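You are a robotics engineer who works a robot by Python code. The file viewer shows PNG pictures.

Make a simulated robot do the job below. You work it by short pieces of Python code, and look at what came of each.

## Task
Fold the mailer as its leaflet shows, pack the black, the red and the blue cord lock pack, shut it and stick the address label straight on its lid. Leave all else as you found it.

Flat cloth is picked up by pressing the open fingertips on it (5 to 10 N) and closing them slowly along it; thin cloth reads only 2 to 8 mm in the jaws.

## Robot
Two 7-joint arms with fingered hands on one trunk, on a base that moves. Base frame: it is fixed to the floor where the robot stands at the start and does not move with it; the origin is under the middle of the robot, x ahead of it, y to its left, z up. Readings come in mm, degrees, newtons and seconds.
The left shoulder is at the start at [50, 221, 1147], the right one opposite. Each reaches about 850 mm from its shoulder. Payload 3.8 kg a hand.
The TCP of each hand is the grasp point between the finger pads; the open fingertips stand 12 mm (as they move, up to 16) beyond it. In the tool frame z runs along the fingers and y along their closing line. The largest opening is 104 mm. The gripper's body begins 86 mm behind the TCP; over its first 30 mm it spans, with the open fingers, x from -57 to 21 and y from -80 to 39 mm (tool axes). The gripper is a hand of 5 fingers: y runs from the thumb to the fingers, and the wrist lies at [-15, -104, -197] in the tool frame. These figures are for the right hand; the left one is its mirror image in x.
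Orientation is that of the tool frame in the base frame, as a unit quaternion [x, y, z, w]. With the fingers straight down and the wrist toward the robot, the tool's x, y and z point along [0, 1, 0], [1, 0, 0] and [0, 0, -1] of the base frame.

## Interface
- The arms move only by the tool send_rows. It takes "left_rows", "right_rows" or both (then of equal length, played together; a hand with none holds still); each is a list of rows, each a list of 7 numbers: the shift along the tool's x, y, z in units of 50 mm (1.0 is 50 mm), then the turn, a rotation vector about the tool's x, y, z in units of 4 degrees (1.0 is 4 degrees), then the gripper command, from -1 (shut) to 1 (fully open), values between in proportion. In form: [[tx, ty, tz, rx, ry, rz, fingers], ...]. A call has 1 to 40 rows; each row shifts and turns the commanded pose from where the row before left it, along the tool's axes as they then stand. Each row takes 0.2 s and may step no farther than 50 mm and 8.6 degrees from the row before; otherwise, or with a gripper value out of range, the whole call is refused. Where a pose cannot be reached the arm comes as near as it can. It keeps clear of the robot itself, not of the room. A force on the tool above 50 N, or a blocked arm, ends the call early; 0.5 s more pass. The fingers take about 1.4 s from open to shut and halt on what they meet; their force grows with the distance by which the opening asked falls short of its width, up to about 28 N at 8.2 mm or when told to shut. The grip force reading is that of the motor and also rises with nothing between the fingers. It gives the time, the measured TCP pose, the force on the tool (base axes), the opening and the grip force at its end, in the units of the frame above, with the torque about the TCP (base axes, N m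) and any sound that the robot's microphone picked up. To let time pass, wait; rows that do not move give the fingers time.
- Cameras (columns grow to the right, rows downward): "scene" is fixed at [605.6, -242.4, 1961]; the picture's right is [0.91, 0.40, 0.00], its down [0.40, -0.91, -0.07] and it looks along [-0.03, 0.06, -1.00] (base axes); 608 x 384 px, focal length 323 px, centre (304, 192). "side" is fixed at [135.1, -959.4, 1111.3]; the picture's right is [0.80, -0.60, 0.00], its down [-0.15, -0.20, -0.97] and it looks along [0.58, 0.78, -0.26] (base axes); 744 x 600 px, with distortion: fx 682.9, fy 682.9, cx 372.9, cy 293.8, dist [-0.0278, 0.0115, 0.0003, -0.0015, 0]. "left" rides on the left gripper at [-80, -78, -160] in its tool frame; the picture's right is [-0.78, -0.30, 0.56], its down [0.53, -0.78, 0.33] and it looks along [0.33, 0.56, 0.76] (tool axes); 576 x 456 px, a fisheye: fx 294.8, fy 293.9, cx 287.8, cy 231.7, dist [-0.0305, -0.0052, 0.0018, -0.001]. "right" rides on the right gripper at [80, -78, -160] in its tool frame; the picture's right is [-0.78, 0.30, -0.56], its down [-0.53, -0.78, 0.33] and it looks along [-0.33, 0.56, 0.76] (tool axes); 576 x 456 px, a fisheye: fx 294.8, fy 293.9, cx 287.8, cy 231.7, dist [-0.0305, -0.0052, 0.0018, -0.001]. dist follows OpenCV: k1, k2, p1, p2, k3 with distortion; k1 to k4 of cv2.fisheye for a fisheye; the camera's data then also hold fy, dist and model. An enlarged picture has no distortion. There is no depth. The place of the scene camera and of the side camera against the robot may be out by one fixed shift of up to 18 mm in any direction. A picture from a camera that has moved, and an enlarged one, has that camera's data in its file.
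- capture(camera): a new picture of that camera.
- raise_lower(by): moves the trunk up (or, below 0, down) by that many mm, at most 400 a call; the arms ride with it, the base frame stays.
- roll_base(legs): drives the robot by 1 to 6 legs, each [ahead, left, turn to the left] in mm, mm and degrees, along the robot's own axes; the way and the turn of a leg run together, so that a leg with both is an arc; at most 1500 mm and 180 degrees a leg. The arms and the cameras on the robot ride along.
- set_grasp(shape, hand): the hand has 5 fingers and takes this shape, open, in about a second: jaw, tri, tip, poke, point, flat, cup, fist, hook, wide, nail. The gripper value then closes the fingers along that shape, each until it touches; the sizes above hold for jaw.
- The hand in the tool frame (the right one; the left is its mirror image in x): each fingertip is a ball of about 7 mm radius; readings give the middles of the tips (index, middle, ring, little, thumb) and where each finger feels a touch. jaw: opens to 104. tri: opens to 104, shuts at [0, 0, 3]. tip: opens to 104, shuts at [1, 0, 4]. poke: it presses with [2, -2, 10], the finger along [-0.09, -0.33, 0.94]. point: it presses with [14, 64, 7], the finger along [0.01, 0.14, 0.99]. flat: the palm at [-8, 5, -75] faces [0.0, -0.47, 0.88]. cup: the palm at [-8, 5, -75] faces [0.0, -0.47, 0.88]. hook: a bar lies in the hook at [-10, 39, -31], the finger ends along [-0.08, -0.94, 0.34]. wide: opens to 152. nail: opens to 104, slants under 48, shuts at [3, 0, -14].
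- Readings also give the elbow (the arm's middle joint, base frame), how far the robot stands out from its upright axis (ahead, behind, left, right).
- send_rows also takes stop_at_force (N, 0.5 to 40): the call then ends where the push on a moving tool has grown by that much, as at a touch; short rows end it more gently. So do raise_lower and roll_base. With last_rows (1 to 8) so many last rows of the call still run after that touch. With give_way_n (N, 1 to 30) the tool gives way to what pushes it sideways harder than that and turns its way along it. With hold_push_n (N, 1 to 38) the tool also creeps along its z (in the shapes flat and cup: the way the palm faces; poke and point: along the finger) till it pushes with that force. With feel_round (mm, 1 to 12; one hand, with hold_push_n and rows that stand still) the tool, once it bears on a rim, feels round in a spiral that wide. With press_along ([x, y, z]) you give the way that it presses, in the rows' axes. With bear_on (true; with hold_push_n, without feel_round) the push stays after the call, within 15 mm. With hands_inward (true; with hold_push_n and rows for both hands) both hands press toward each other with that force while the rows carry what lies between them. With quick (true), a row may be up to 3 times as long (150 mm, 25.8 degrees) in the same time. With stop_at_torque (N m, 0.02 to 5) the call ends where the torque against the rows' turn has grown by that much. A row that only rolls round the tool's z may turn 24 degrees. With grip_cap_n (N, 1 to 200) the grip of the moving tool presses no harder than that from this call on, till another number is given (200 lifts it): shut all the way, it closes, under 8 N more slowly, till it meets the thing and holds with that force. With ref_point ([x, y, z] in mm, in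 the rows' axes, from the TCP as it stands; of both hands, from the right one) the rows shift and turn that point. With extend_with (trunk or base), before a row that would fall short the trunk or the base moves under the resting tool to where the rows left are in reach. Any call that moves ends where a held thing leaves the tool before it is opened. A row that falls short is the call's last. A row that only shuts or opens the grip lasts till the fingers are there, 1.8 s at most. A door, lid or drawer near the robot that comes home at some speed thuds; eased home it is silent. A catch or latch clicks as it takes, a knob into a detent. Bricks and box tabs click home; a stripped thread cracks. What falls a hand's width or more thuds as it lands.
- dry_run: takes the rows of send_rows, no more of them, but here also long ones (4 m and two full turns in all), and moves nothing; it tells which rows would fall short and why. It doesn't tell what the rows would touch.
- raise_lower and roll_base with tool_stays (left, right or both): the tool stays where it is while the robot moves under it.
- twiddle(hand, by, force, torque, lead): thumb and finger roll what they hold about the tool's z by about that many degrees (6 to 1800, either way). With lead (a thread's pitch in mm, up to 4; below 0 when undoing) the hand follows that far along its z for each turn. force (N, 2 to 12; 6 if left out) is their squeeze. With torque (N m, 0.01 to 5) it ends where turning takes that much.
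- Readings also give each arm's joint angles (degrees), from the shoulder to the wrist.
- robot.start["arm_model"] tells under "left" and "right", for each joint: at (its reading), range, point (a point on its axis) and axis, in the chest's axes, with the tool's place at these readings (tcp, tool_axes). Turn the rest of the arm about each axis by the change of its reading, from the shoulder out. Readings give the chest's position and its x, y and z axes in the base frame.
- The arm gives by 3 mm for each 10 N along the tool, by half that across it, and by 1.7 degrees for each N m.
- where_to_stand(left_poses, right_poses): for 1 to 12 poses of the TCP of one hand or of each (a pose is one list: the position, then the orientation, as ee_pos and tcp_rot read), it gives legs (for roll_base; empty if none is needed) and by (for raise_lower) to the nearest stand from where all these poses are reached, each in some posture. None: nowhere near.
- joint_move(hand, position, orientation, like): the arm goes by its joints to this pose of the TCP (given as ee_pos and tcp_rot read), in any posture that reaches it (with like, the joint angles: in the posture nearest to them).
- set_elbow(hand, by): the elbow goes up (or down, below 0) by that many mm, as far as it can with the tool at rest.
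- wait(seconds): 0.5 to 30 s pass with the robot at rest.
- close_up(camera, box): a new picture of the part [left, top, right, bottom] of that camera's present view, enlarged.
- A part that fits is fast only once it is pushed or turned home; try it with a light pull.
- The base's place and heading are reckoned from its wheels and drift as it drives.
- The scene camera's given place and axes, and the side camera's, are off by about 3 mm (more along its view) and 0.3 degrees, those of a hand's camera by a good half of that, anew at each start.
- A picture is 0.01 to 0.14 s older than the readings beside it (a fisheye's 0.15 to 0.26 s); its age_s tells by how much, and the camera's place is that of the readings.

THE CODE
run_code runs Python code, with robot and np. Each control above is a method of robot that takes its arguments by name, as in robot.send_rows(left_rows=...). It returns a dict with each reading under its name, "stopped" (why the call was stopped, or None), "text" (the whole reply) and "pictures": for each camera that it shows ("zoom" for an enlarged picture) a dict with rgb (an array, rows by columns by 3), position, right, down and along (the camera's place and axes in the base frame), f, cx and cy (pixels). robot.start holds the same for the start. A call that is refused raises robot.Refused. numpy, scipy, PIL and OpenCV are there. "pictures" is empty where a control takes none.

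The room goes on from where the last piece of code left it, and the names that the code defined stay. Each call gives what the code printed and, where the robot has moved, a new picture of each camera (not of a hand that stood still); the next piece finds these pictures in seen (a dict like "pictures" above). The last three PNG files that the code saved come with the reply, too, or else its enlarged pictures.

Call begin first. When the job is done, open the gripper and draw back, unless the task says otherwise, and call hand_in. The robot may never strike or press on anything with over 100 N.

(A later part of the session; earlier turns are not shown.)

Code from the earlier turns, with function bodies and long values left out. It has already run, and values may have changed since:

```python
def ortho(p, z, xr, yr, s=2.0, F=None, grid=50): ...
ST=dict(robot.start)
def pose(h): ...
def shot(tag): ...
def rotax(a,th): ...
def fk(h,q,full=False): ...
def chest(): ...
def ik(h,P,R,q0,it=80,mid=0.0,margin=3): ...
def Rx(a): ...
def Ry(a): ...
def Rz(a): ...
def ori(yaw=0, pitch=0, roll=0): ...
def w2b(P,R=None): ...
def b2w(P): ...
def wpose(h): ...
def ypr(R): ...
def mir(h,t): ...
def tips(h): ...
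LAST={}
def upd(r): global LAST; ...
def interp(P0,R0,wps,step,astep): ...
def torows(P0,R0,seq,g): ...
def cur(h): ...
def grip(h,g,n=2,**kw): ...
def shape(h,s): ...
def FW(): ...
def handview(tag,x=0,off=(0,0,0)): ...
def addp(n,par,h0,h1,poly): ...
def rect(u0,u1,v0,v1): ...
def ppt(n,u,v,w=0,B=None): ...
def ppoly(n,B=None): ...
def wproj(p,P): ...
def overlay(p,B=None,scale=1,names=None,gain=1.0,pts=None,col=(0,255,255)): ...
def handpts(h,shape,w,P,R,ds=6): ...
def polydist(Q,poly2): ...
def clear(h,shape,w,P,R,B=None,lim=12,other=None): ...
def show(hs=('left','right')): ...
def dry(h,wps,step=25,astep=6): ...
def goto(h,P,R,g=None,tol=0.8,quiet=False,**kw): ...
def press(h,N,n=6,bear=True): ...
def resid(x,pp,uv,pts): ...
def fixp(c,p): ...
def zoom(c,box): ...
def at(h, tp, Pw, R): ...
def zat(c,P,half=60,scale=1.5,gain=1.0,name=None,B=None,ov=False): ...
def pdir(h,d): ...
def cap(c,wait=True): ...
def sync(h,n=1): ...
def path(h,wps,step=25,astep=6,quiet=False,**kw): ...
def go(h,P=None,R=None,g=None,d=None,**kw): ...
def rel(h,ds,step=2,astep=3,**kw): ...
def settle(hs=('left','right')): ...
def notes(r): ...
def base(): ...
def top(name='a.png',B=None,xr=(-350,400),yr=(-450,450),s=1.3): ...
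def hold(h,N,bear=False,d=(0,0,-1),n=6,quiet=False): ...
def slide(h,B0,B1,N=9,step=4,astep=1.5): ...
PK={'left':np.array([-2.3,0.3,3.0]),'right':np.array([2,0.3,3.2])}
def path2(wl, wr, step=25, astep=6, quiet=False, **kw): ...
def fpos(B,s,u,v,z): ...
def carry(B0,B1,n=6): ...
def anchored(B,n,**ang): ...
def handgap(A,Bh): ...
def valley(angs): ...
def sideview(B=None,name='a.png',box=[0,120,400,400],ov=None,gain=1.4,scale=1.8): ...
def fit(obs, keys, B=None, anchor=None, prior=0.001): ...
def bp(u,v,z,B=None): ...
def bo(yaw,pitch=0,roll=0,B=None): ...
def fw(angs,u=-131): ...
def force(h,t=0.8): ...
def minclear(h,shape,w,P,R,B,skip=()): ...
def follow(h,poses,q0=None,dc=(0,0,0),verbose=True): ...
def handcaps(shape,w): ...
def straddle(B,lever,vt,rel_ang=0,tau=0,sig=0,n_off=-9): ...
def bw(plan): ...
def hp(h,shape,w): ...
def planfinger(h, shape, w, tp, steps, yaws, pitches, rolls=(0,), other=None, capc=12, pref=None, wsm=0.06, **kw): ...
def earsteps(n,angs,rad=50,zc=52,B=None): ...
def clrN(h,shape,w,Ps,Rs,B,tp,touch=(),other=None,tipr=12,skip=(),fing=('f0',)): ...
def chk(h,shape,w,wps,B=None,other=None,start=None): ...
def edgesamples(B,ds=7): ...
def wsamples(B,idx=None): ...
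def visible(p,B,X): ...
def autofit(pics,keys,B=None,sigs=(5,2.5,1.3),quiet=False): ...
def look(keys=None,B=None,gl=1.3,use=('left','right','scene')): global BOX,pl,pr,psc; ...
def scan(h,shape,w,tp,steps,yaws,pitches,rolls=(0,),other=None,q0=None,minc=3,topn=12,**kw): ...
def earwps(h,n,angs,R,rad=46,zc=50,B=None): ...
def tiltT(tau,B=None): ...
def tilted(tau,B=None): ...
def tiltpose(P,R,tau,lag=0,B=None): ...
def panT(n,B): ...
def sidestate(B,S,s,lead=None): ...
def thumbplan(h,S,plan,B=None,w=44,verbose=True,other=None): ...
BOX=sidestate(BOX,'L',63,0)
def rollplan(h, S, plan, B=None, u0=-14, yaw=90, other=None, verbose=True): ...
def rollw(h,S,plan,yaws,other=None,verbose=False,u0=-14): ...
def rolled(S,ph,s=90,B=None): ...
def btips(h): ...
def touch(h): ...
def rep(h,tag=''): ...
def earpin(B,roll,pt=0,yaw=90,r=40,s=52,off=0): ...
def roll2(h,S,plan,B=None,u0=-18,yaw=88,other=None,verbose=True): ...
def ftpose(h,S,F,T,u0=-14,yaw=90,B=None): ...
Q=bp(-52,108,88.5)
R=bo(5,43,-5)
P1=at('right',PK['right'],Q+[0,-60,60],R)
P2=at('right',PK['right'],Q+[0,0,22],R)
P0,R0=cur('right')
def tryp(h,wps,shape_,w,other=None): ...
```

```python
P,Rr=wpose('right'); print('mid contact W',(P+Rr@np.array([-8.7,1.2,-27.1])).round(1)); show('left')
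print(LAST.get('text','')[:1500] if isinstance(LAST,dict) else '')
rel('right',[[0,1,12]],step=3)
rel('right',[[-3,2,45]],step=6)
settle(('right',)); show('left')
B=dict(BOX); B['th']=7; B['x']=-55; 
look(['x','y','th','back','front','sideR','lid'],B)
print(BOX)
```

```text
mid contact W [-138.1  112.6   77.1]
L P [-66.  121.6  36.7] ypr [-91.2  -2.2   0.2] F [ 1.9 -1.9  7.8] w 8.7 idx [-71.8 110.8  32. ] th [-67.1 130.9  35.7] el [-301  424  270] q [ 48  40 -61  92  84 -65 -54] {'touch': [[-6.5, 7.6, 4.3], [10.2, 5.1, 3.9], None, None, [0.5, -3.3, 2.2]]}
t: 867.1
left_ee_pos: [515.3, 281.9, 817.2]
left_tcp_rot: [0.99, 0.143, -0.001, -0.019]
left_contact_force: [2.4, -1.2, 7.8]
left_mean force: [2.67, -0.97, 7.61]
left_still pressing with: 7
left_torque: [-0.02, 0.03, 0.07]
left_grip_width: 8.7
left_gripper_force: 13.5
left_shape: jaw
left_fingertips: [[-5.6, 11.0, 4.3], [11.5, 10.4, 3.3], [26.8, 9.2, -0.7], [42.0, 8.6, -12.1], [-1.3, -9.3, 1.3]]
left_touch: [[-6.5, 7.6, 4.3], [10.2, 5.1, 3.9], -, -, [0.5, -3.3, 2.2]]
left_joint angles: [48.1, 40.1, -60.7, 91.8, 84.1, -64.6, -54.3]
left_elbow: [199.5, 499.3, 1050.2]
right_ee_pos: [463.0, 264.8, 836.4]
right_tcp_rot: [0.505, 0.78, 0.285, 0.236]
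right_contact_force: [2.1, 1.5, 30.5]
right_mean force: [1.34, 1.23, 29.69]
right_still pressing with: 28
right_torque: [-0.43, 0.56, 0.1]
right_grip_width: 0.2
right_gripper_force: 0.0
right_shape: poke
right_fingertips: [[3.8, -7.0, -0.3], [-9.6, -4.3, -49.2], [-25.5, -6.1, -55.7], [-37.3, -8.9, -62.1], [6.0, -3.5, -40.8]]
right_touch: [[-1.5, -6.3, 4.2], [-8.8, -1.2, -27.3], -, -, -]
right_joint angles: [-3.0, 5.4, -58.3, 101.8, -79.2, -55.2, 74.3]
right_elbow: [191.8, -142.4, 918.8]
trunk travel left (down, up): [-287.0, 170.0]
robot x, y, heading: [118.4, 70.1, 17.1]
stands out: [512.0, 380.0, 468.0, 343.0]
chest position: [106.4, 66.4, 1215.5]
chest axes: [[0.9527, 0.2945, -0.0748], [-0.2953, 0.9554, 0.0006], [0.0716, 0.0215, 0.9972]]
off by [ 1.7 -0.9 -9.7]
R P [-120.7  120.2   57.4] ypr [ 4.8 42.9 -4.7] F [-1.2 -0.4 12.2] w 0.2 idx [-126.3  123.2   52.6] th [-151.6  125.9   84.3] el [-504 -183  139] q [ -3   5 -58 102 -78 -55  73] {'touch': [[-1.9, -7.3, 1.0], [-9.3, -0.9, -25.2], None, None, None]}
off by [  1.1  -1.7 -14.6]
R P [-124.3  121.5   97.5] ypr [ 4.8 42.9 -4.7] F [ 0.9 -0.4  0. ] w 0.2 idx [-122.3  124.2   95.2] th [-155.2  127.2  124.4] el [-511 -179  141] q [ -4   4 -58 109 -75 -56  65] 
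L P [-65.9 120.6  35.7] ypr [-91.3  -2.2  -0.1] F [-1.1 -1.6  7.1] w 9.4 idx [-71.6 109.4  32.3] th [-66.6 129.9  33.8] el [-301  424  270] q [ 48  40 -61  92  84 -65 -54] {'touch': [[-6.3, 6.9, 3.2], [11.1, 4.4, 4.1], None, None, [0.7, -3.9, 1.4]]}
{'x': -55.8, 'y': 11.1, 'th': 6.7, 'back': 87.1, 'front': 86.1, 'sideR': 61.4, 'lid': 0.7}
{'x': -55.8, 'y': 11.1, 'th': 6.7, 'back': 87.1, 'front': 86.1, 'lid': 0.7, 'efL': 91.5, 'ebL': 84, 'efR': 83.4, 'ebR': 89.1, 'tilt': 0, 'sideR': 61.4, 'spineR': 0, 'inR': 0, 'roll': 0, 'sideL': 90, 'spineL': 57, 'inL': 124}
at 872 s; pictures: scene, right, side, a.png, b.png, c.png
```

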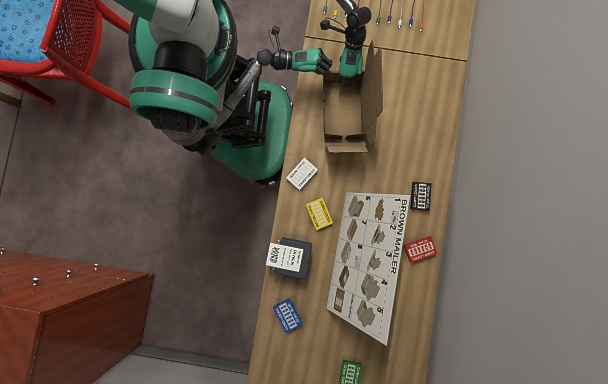

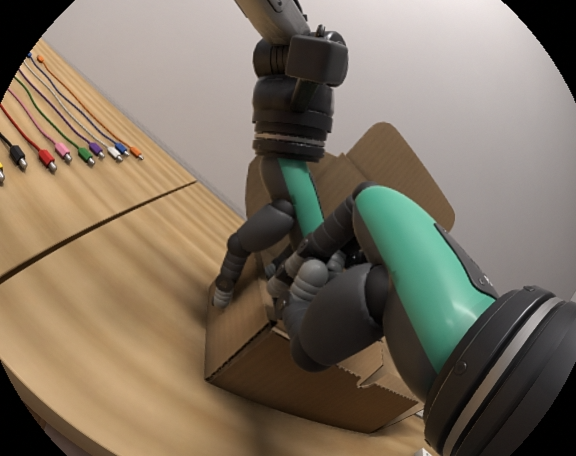

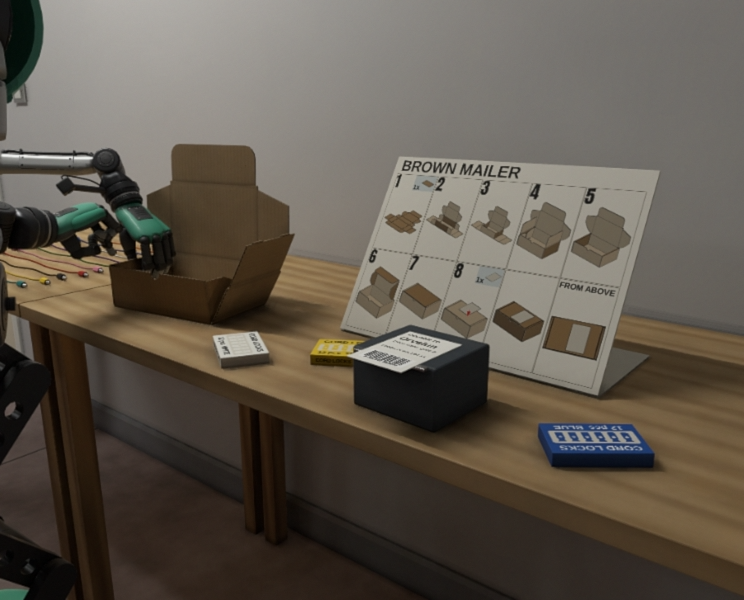

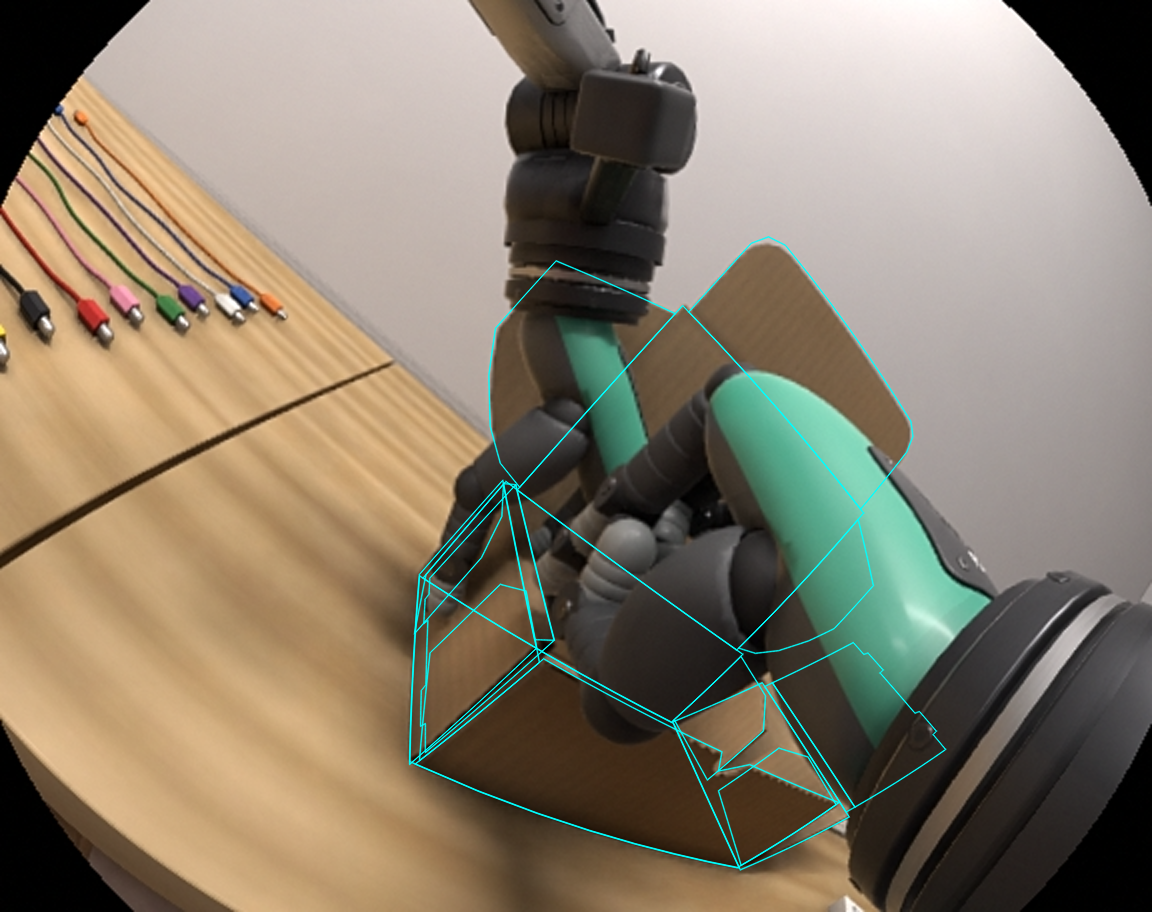

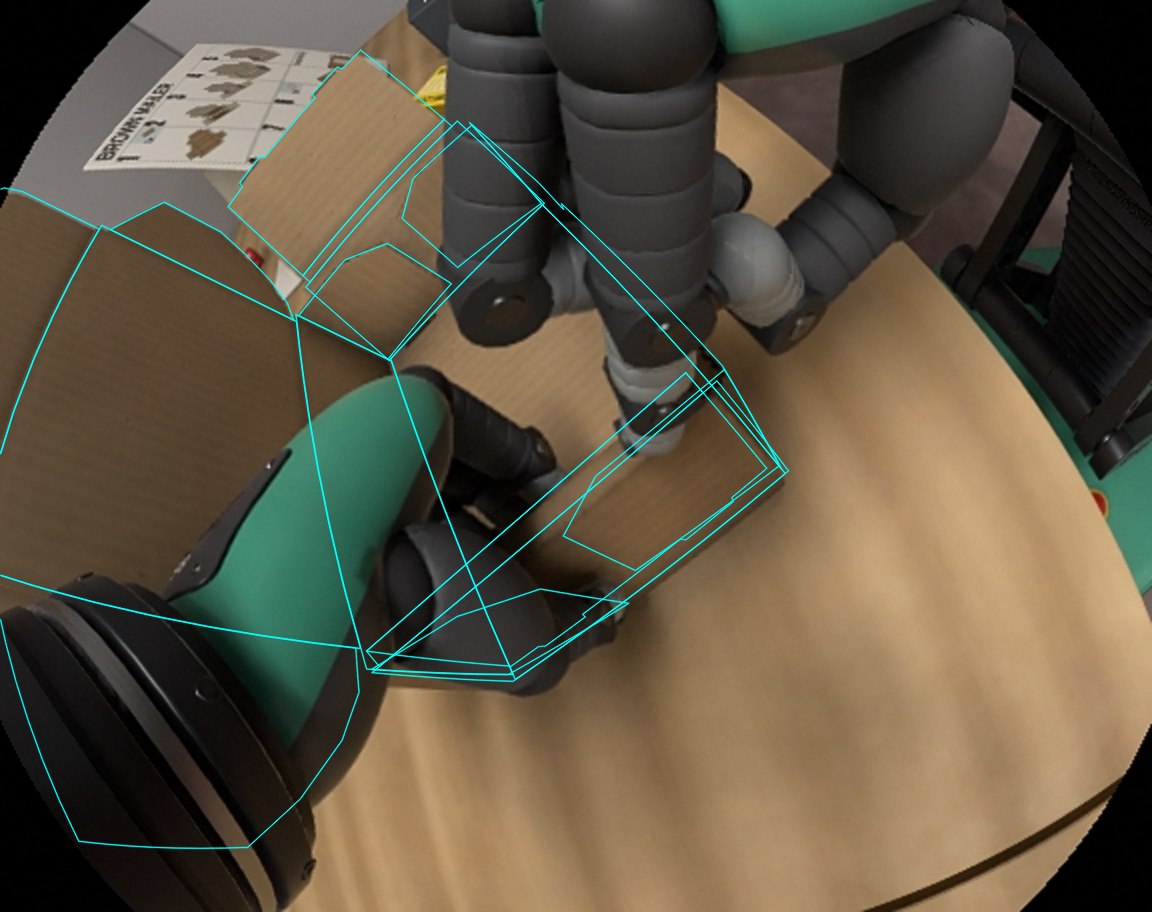

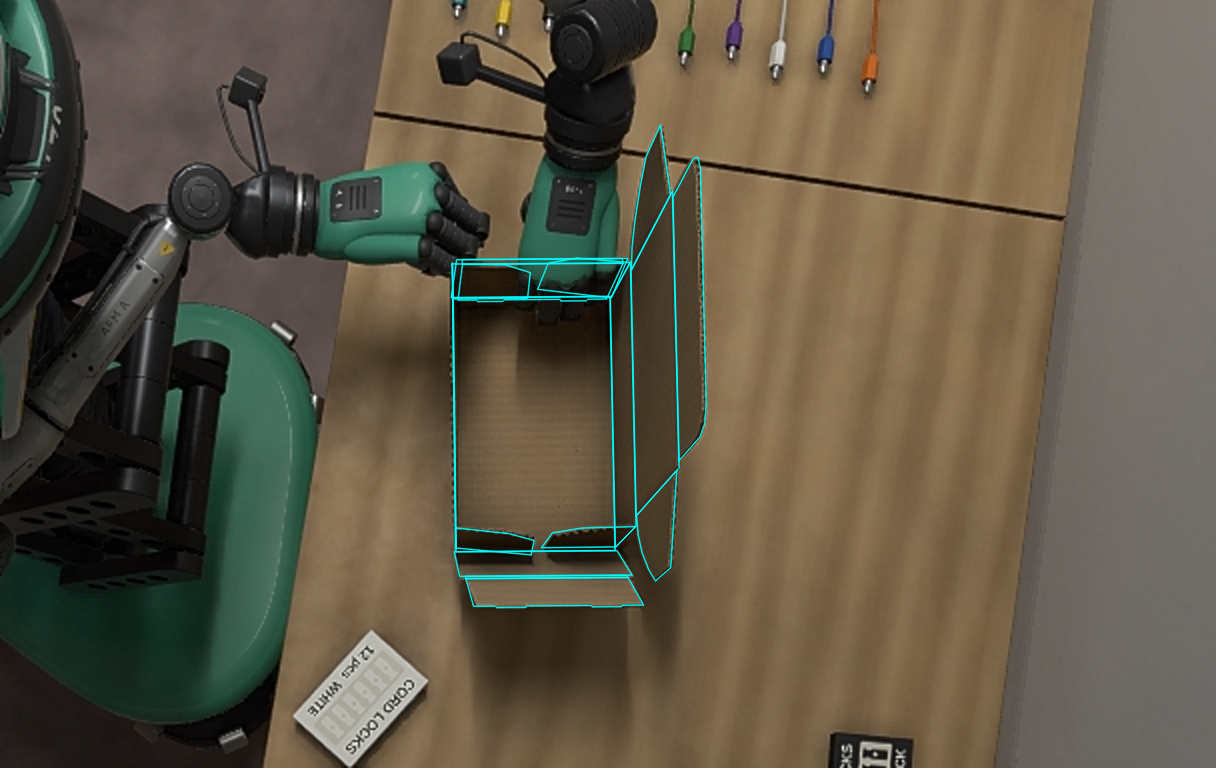

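```python
Rv=ori(43,13.5,-7.6); Pv=np.array([-100,-30,128.])
tryp('right',[(P1+[0,0,-15],R),(Pv,Rv)],'poke',0,('left','jaw',9,*wpose('left')))
path('right',[(P2+[0,-10,8],R),(P1+[0,0,-15],R),(Pv,Rv)],step=18,astep=6)
z=zat('right',bp(-36,107,8),28,1.5,2.5,'a.png')
z=zat('right',bp(0,107,38),60,1.5,2.2,'b.png')
z=zat('scene',bp(0,107,8),28,1.5,2.5,'c.png')
```

```text
clear [(6.0, 'hand:f0'), (28.0, 'hand:f0')]
maxerr 0.0 q4 [114, 119, 124, 128, 131, 134, 135, 135, 134, 132] elz 140
R P [-98.5 -32.  126. ] ypr [43.  13.4 -7.6] F [-0.   0.9  1. ] w 0.2 idx [-99.4 -29.7 122.8] th [-115.4  -32.7  163.7] el [-404 -388  234] q [ 20  48 -40 132  28 -57  14]
at 876 s; pictures: scene, right, side, a.png, b.png, c.png
```

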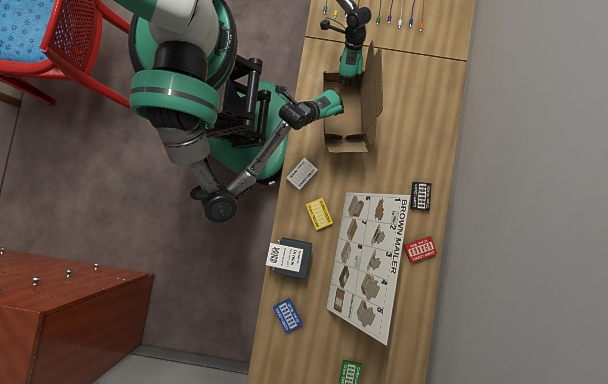

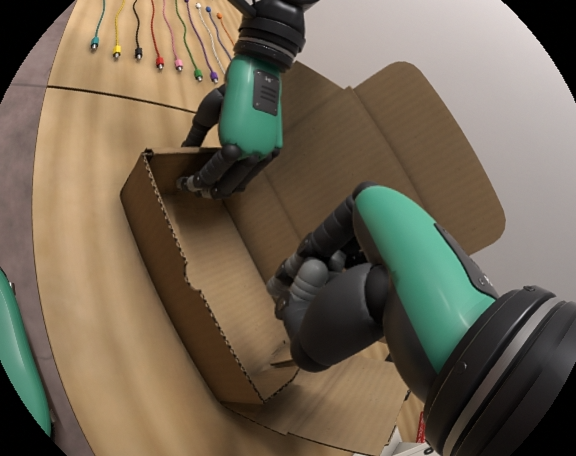

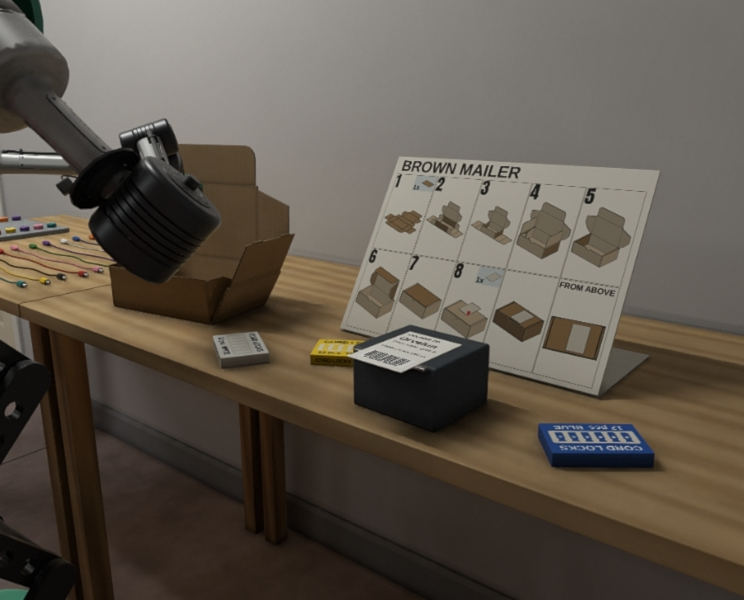

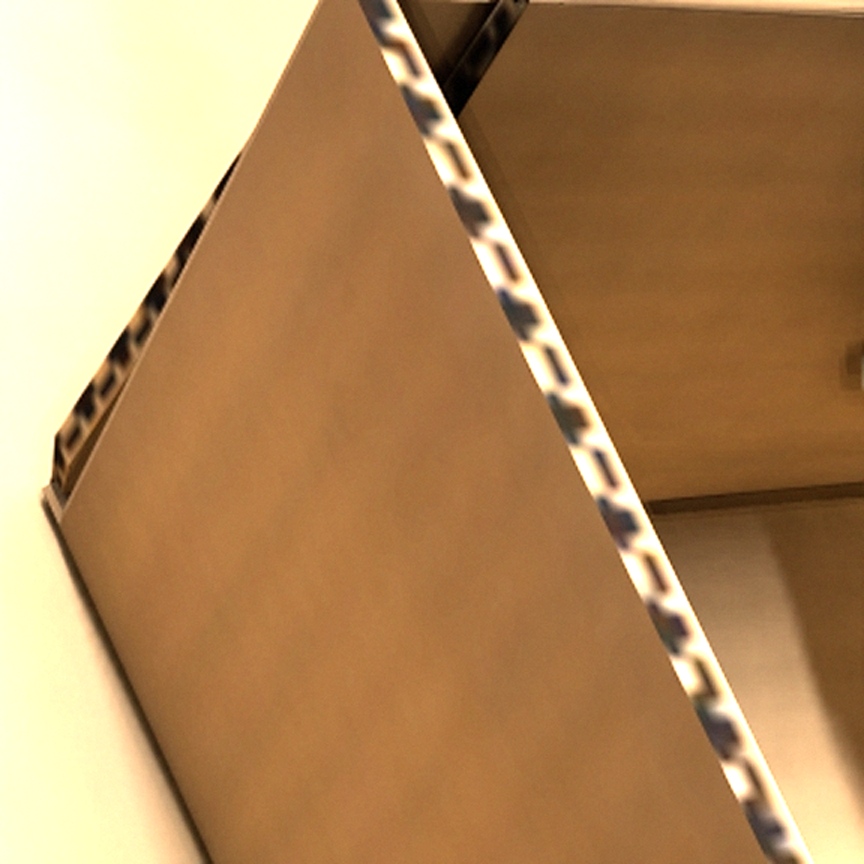

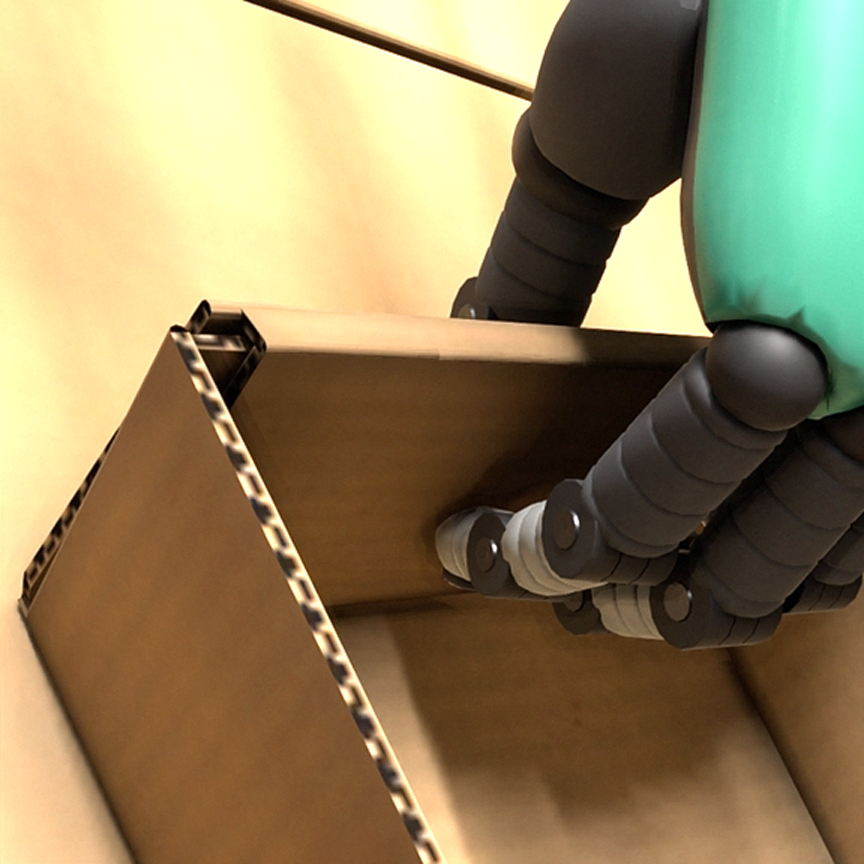

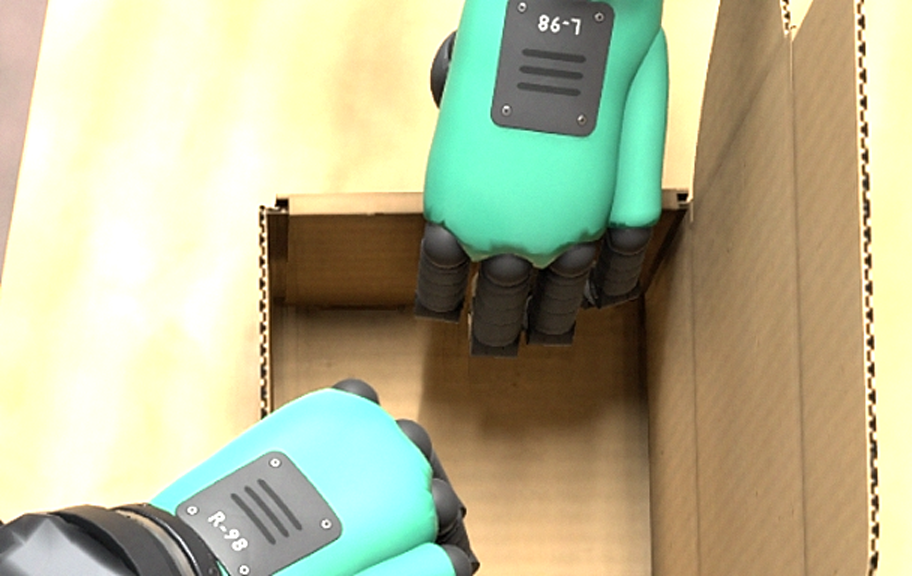

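```python
oth=('left','jaw',9,*wpose('left'))
for yp in [(60,13,-7),(70,20,0),(75,30,0),(80,25,0)]:
    Rn=bo(*yp)
    for Pn in [bp(0,-20,130),bp(10,-10,120)]:
        c=Pn+Rn@np.array([80,-78,-160.]); print(yp,Pn.round(),'cam',((c-[BOX['x'],BOX['y'],0])@Rz(BOX['th'])).round())
        tryp('right',[(Pn,Rn)],'poke',0,oth)
```

```text
(60, 13, -7) [-53.  -9. 130.] cam [-139.  -69.  258.]
clear [(23.1, 'lid:f3')]
maxerr 0.0 q4 [128, 123, 118, 113] elz 243
(60, 13, -7) [-45.   2. 120.] cam [-129.  -59.  248.]
clear [(12.8, 'lid:f3')]
maxerr 0.0 q4 [127, 122, 116, 110] elz 241
(70, 20, 0) [-53.  -9. 130.] cam [-119. -113.  254.]
clear [(20.6, 'lid:f3')]
maxerr 0.0 q4 [128, 124, 120, 115, 109, 103] elz 245
(70, 20, 0) [-45.   2. 120.] cam [-109. -103.  244.]
clear [(10.3, 'lid:f3')]
maxerr 0.0 q4 [128, 123, 118, 113, 107, 100] elz 244
(75, 30, 0) [-53.  -9. 130.] cam [-115. -142.  230.]
clear [(22.9, 'lid:f3')]
maxerr 0.0 q4 [129, 125, 121, 116, 110, 104, 97] elz 231
(75, 30, 0) [-45.   2. 120.] cam [-105. -132.  220.]
clear [(12.6, 'lid:f3')]
maxerr 0.0 q4 [128, 124, 119, 114, 108, 101, 94] elz 226
(80, 25, 0) [-53.  -9. 130.] cam [-103. -142.  242.]
clear [(20.8, 'lid:palm')]
maxerr 0.0 q4 [129, 124, 120, 114, 108, 102, 94] elz 241
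(80, 25, 0) [-45.   2. 120.] cam [ -93. -132.  232.]
clear [(10.4, 'lid:palm')]
maxerr 0.0 q4 [128, 124, 118, 113, 106, 99, 91] elz 237
at 876 s; pictures: none, as the robot has not moved
```

```python
path('right',[(bp(-5,-20,135),bo(80,25,0))],step=18,astep=6)
z=zat('right',bp(-36,107,8),28,1.5,2.5,'a.png')
z=zat('right',bp(0,107,38),60,1.5,2.2,'b.png')
z=zat('right',bp(36,107,8),28,1.5,3.5,'c.png')
```

```text
R P [-57.1  -9.6 135.6] ypr [86.8 24.9 -0.1] F [-0.1  0.3  0.2] w 0.2 idx [-59.7  -8.  133. ] th [-64.3 -29.6 171.1] el [-334 -359  247] q [ 38  41 -42  96 104 -60 -63]
at 880 s; pictures: scene, right, side, a.png, b.png, c.png
```

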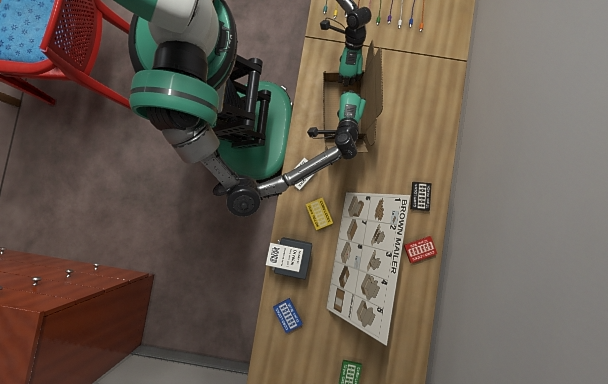

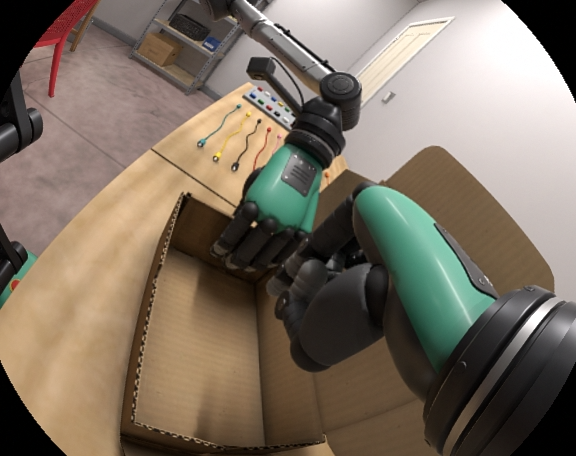

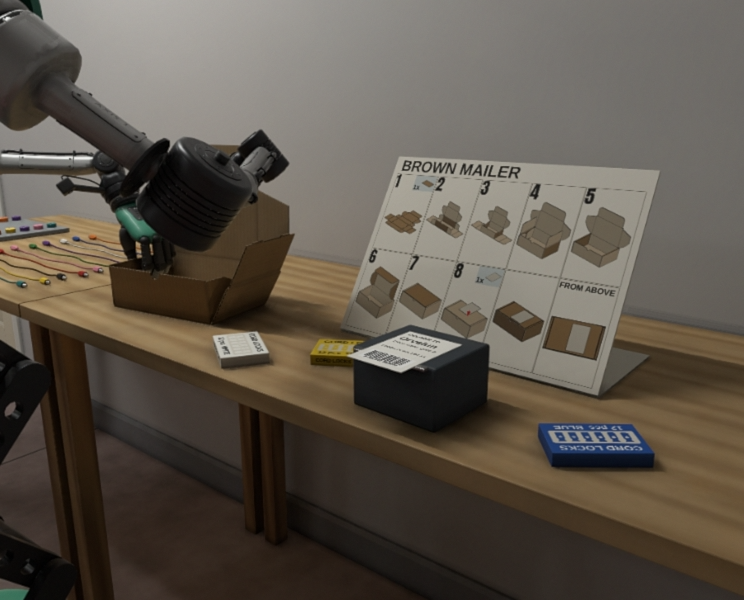

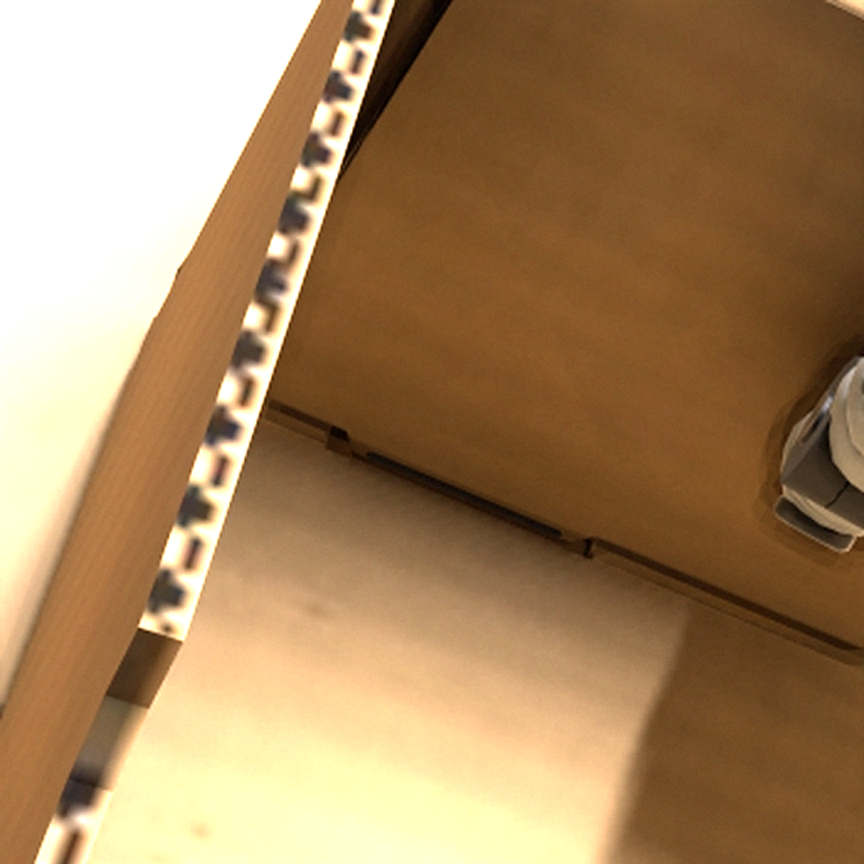

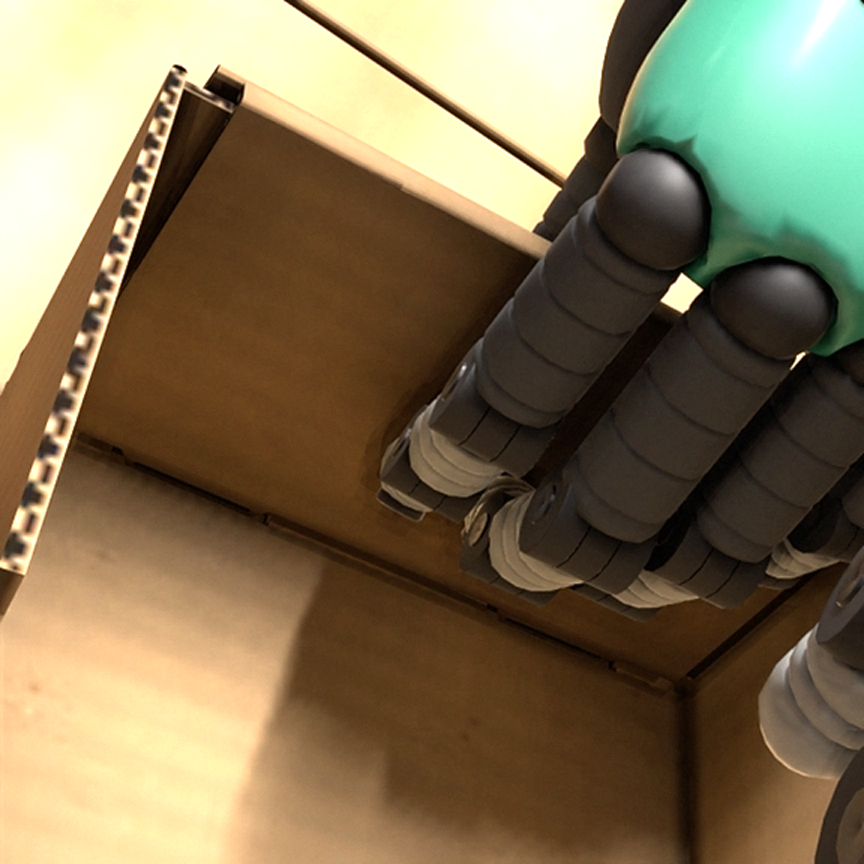

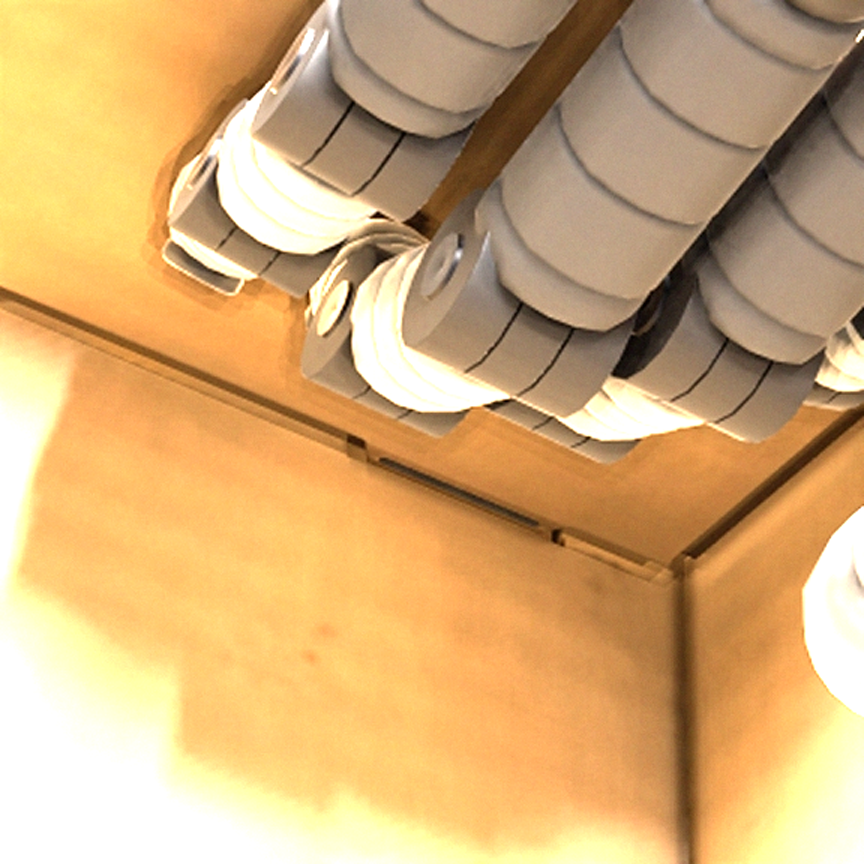

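```python
oth=('left','jaw',9,*wpose('left'))
tl=btips('left'); print(tl)
Q=bp(-50,107.5,86)
steps=[(Q+[0,0,20],BOX,()),(Q,BOX,('spineL','inL','sideL','efL')),(Q-[0,0,6],BOX,('spineL','inL','sideL','efL'))]
scan('right','poke',0,PK['right'],steps,[-10,-5,0,5],[30,35,40],[-5,0,5],other=oth,topn=14,minc=0,q0=np.array([-4,5,-58,112,-74,-58,62.]))
```

```text
[[ -4.2  99.5  32. ]
 [ 12.5  97.8  32. ]
 [ 28.   97.1  35.6]
 [ 43.1  95.2  47. ]
 [  3.1 119.2  33.4]]
[-10.  40.   0.] clr 8.5 hand:f1 step 2 ikerr 0.0 margin 25 [ -3   2 -59 110 -74 -66  68] elz 139
[-10.  40.   5.] clr 8.4 hand:f1 step 2 ikerr 0.0 margin 26 [ -4   3 -58 111 -73 -64  72] elz 139
[-10.  40.  -5.] clr 8.3 hand:f1 step 2 ikerr 0.0 margin 25 [  0   2 -61 108 -73 -69  64] elz 139
[-5. 40. -5.] clr 7.6 hand:f1 step 2 ikerr 0.0 margin 27 [ -2   4 -59 112 -70 -63  61] elz 139
[-5. 40.  0.] clr 7.5 hand:f1 step 2 ikerr 0.0 margin 31 [  16   14  -73  113  122   78 -106] elz 140
[-5. 40.  5.] clr 7.1 hand:f1 step 2 ikerr 0.0 margin 28 [ -6   5 -56 114 -70 -57  69] elz 140
[ 0. 40. -5.] clr 6.9 hand:f1 step 2 ikerr 0.0 margin 29 [ -4   6 -57 114 -67 -57  58] elz 140
[ 0. 40.  0.] clr 6.4 hand:f1 step 2 ikerr 0.0 margin 29 [  20   18  -76  115  127   75 -105] elz 143
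[ 5. 40. -5.] clr 6.2 hand:f1 step 2 ikerr 0.0 margin 27 [ -5   8 -54 117 -63 -50  54] elz 141
[ 0. 40.  5.] clr 5.7 hand:f1 step 2 ikerr 0.0 margin 28 [ -7   7 -53 116 -66 -51  65] elz 141
[ 5. 40.  0.] clr 5.3 hand:f1 step 2 ikerr 0.0 margin 26 [ -5  10 -54 118 -61 -50  58] elz 142
[-10.  35.   0.] clr 4.8 hand:f1 step 2 ikerr 0.0 margin 26 [  1   3 -60 111 -65 -71  64] elz 139
[-10.  35.   5.] clr 4.7 hand:f1 step 2 ikerr 0.0 margin 26 [ -1   3 -58 113 -65 -68  67] elz 139
[-10.  35.  -5.] clr 4.6 hand:f1 step 2 ikerr 0.0 margin 25 [  4   2 -62 110 -65 -75  60] elz 139
at 880 s; pictures: none, as the robot has not moved
```

```python
R=bo(-2,38,0); Q=bp(-50,106,86)
P1=at('right',PK['right'],Q+[0,-60,42],R); P2=at('right',PK['right'],Q+[0,0,14],R)
tryp('right',[(Pv,Rv),(P1,R),(P2,R)],'poke',0,oth)
path('right',[(Pv,Rv),(P1,R)],step=18,astep=6)
path('right',[(P2,R)],step=10)
def tn(h,i=0,n=4):
    out=[];F=[]
    for k in range(n):
        r=upd(robot.wait(seconds=0.5)); t=r[h+'_touch'][i] if r.get(h+'_touch') else None
        F.append(r[h+'_contact_force'])
        if t is not None and not isinstance(t,str): out.append(np.array(t)-np.array(r[h+'_fingertips'][i]))
    if not out: return None
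    d=wpose(h)[1]@np.mean(out,0); return (d@Rz(BOX['th'])).round(1)
r=rel('right',[[0,0,-20]],step=1.5,stop_at_force=2.5)
print(btips('right')[0], tn('right'))
z=zat('right',bp(-60,110,75),40,1.5,1.4,'a.png')
z=zat('left',Q,60,1.5,1.4,'c.png')
```

```text
clear [(31.5, 'lid:f3'), (27.5, 'hand:f0'), (2.9, 'hand:f0')]
maxerr 0.0 q4 [103, 109, 115, 120, 125, 129, 132, 134, 135, 135, 134, 132, 130, 126, 122, 118, 114] elz 140
R P [-117.2   47.9  129.8] ypr [ 4.4 38.3  0. ] F [0.5 0.  0.3] w 0.2 idx [-115.4   50.7  127.6] th [-145.6   51.7  159.7] el [-504 -243  147] q [ -4  17 -53 126 -56 -60  58] 
R P [-117.5  108.2  101.9] ypr [ 4.4 38.3 -0.1] F [ 0.4 -0.8 -0.3] w 0.2 idx [-115.7  111.    99.7] th [-145.9  112.   131.7] el [-494 -199  140] q [ -1   8 -58 114 -64 -60  64] 
  > stopped in row 14 (right hand): the force on the tool changed by as much as was asked
R P [-117.7  107.6   87.2] ypr [ 4.6 38.3 -0. ] F [-0.6  0.8  1.1] w 0.2 idx [-115.2  108.5   85.4] th [-146.1  111.4  117.1] el [-495 -202  140] q [ -1   8 -58 112 -65 -59  66] {'touch': [[2.6, -2.1, 8.2], None, None, None, None]}
[-47.6 103.7  85.4] [-0.3  2.3 -5.2]
at 892 s; pictures: scene, right, side, a.png, c.png
```

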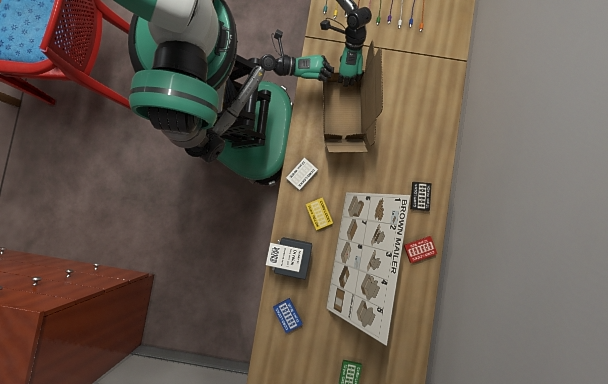

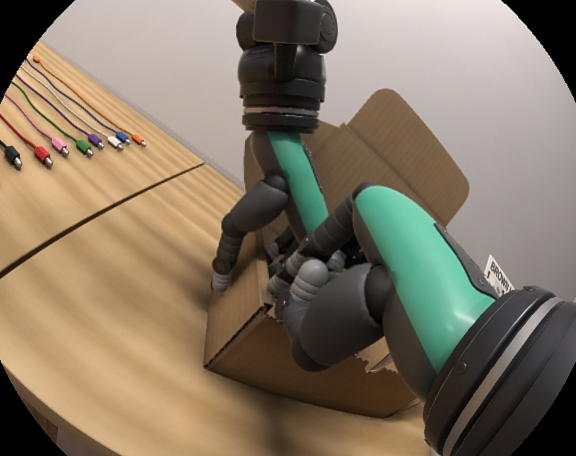

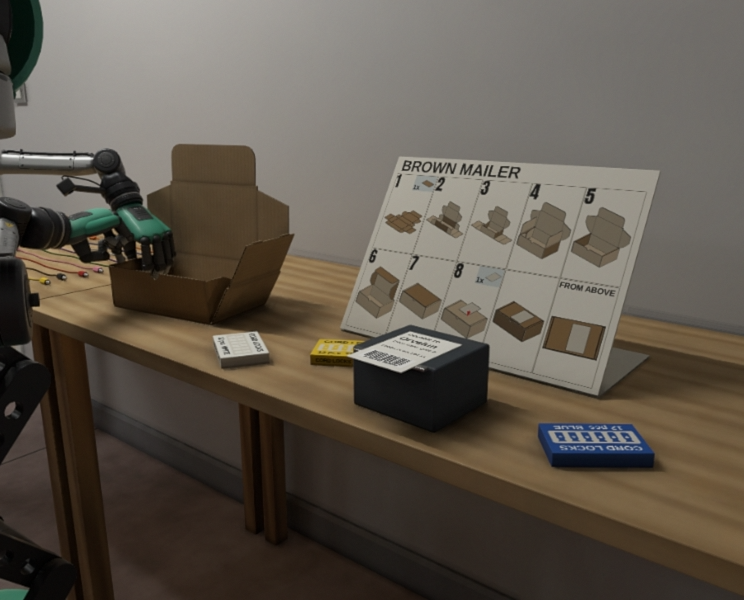

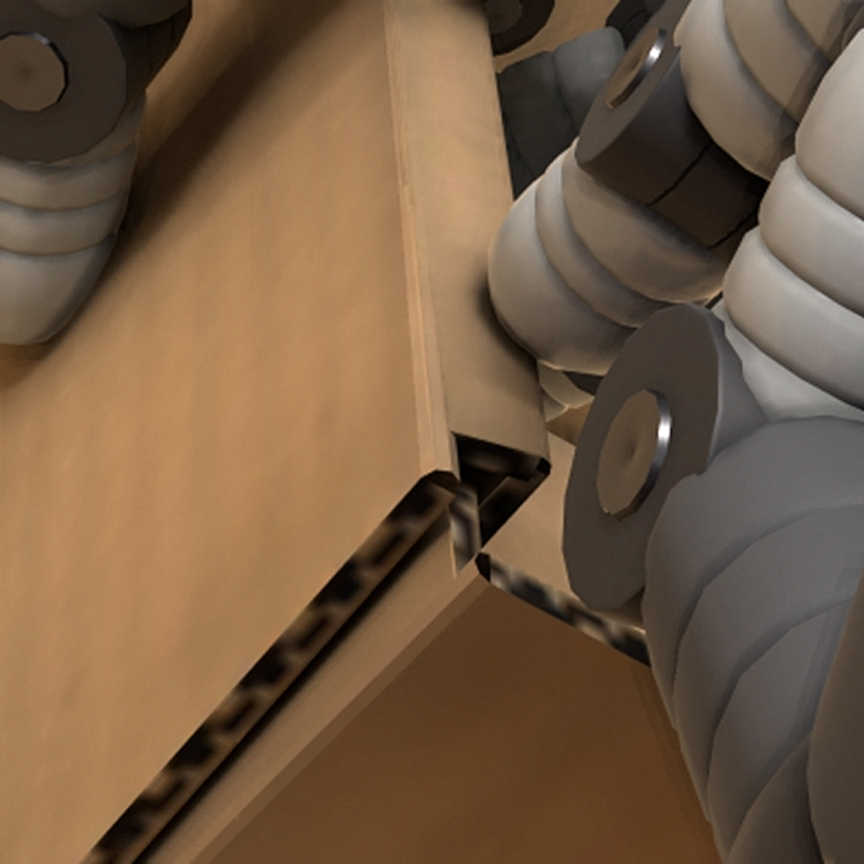

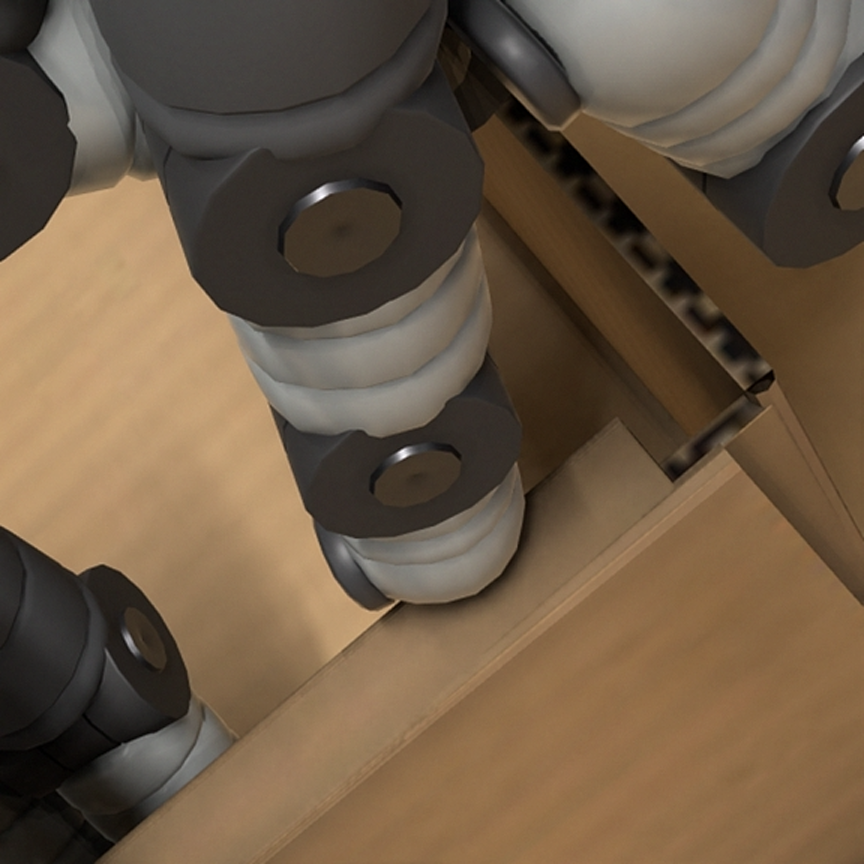

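```python
rel('right',[[0,0,5]],step=3); settle(('right',)); print(btips('right')[0])
d=106.2-btips('right')[0][1]
rel('right',[Rz(BOX['th'])@np.array([0,d,0])],step=3); print(btips('right')[0])
for k in range(4):
    rel('right',[[0,0,-2]],step=1,quiet=True); print(btips('right')[0], tn('right',n=2), force('right',0.5))
```

```text
R P [-118.7  107.3   91.6] ypr [ 4.4 38.3 -0.1] F [ 0.  -0.2  0.5] w 0.2 idx [-115.8  109.5   90. ] th [-147.1  111.2  121.4] el [-494 -200  139] q [ -2   8 -58 112 -65 -59  65] 
[-49.2 104.5  88.4]
R P [-119.1  109.2   91.4] ypr [ 4.3 38.3 -0.2] F [ 1.   0.1 -0.7] w 0.2 idx [-117.5  111.1   88.3] th [-147.6  113.2  121.2] el [-496 -197  142] q [ -2   8 -58 112 -65 -59  65] 
[-49.6 106.5  88.3]
[-48.3 107.2  87.6] None [ 0.3 -0.7 -1.3]
[-47.2 107.6  84.4] [ 0.6 -0.2 -5.4] [ 0.5 -0.8  0. ]
[-48.6 107.6  85. ] [ 1.4 -0.6 -6.4] [ 0.3 -0.1  1.9]
[-48.5 107.4  83.7] [ 0.4 -0.9 -4.9] [1.4 0.2 4.4]
at 902 s; pictures: scene, side
```

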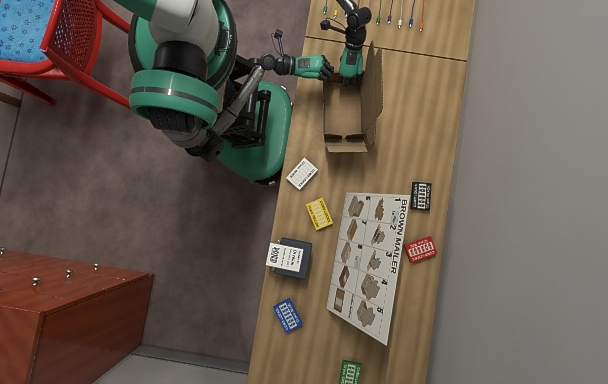

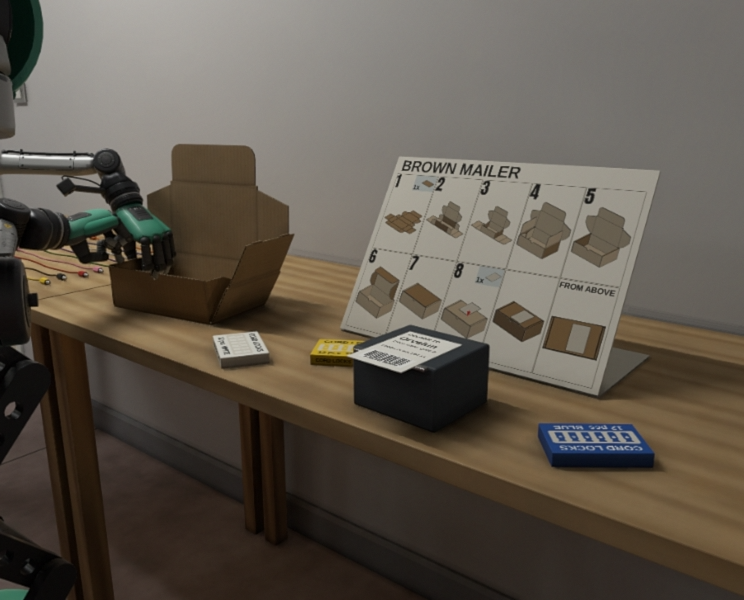

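```python
def snd(r): return [l for l in r['text'].split('\n') if any(k in l.lower() for k in ('click','sound','heard','thud','crack'))]
def load(h,dz=2,n=10,Fmax=36,dv0=0,sgn=1):
    for k in range(n):
        dv=dv0 if k==0 else 0
        r=rel(h,[Rz(BOX['th'])@np.array([0,dv,-dz])],step=1,quiet=True); s=snd(r)
        t=tn(h,n=2); F=force(h,0.5); s+=snd(LAST) if 'text' in LAST else []
        print(btips(h)[0],t,(np.array(F)@Rz(BOX['th'])).round(1),s)
        if s or r['stopped'] or F[2]>Fmax or t is None or abs(t[1])>2.2: break
load('right',2,9,30,-0.8)
```

```text
off by [1.5 1.3 3.5]
[-47.7 108.   82.5] [ 0.8 -1.9 -5.2] [-0.5  2.1  7.1] []
off by [-0.1  1.2  6.1]
[-48.4 106.7  83.2] [ 0.3 -1.3 -4.3] [-0.1  0.3  8.6] []
off by [0.4 0.9 7.9]
[-48.1 106.9  82.6] [ 1.  -0.7 -3.7] [ 1.   0.8 12.7] []
off by [0.3 0.9 8.5]
[-47.4 107.1  82.2] [ 0.4 -1.3 -3.3] [ 0.5  1.4 15.9] []
off by [ 0.7  1.2 10.6]
[-46.8 106.4  82.3] [-0.  -1.8 -3.5] [-1.8  0.8 17. ] []
off by [-1.6  1.9 11.5]
[-48.  107.3  81.8] [ 1.3 -0.2 -3.9] [ 0.5  1.2 22.2] []
off by [ 0.3  1.7 13.7]
[-47.1 106.6  82.3] [ 1.7  0.2 -3.5] [ 2.3 -0.6 26.4] []
off by [-0.9  1.9 15.3]
[-48.8 107.9  80.6] [ 1.7  0.3 -3.2] [-0.5 -1.9 27.7] []
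off by [ 0.4  1.2 18.7]
[-47.6 107.8  83.9] [ 1.4  1.1 -3.7] [ 0.  -0.7 30.7] []
at 923 s; pictures: scene, side
```

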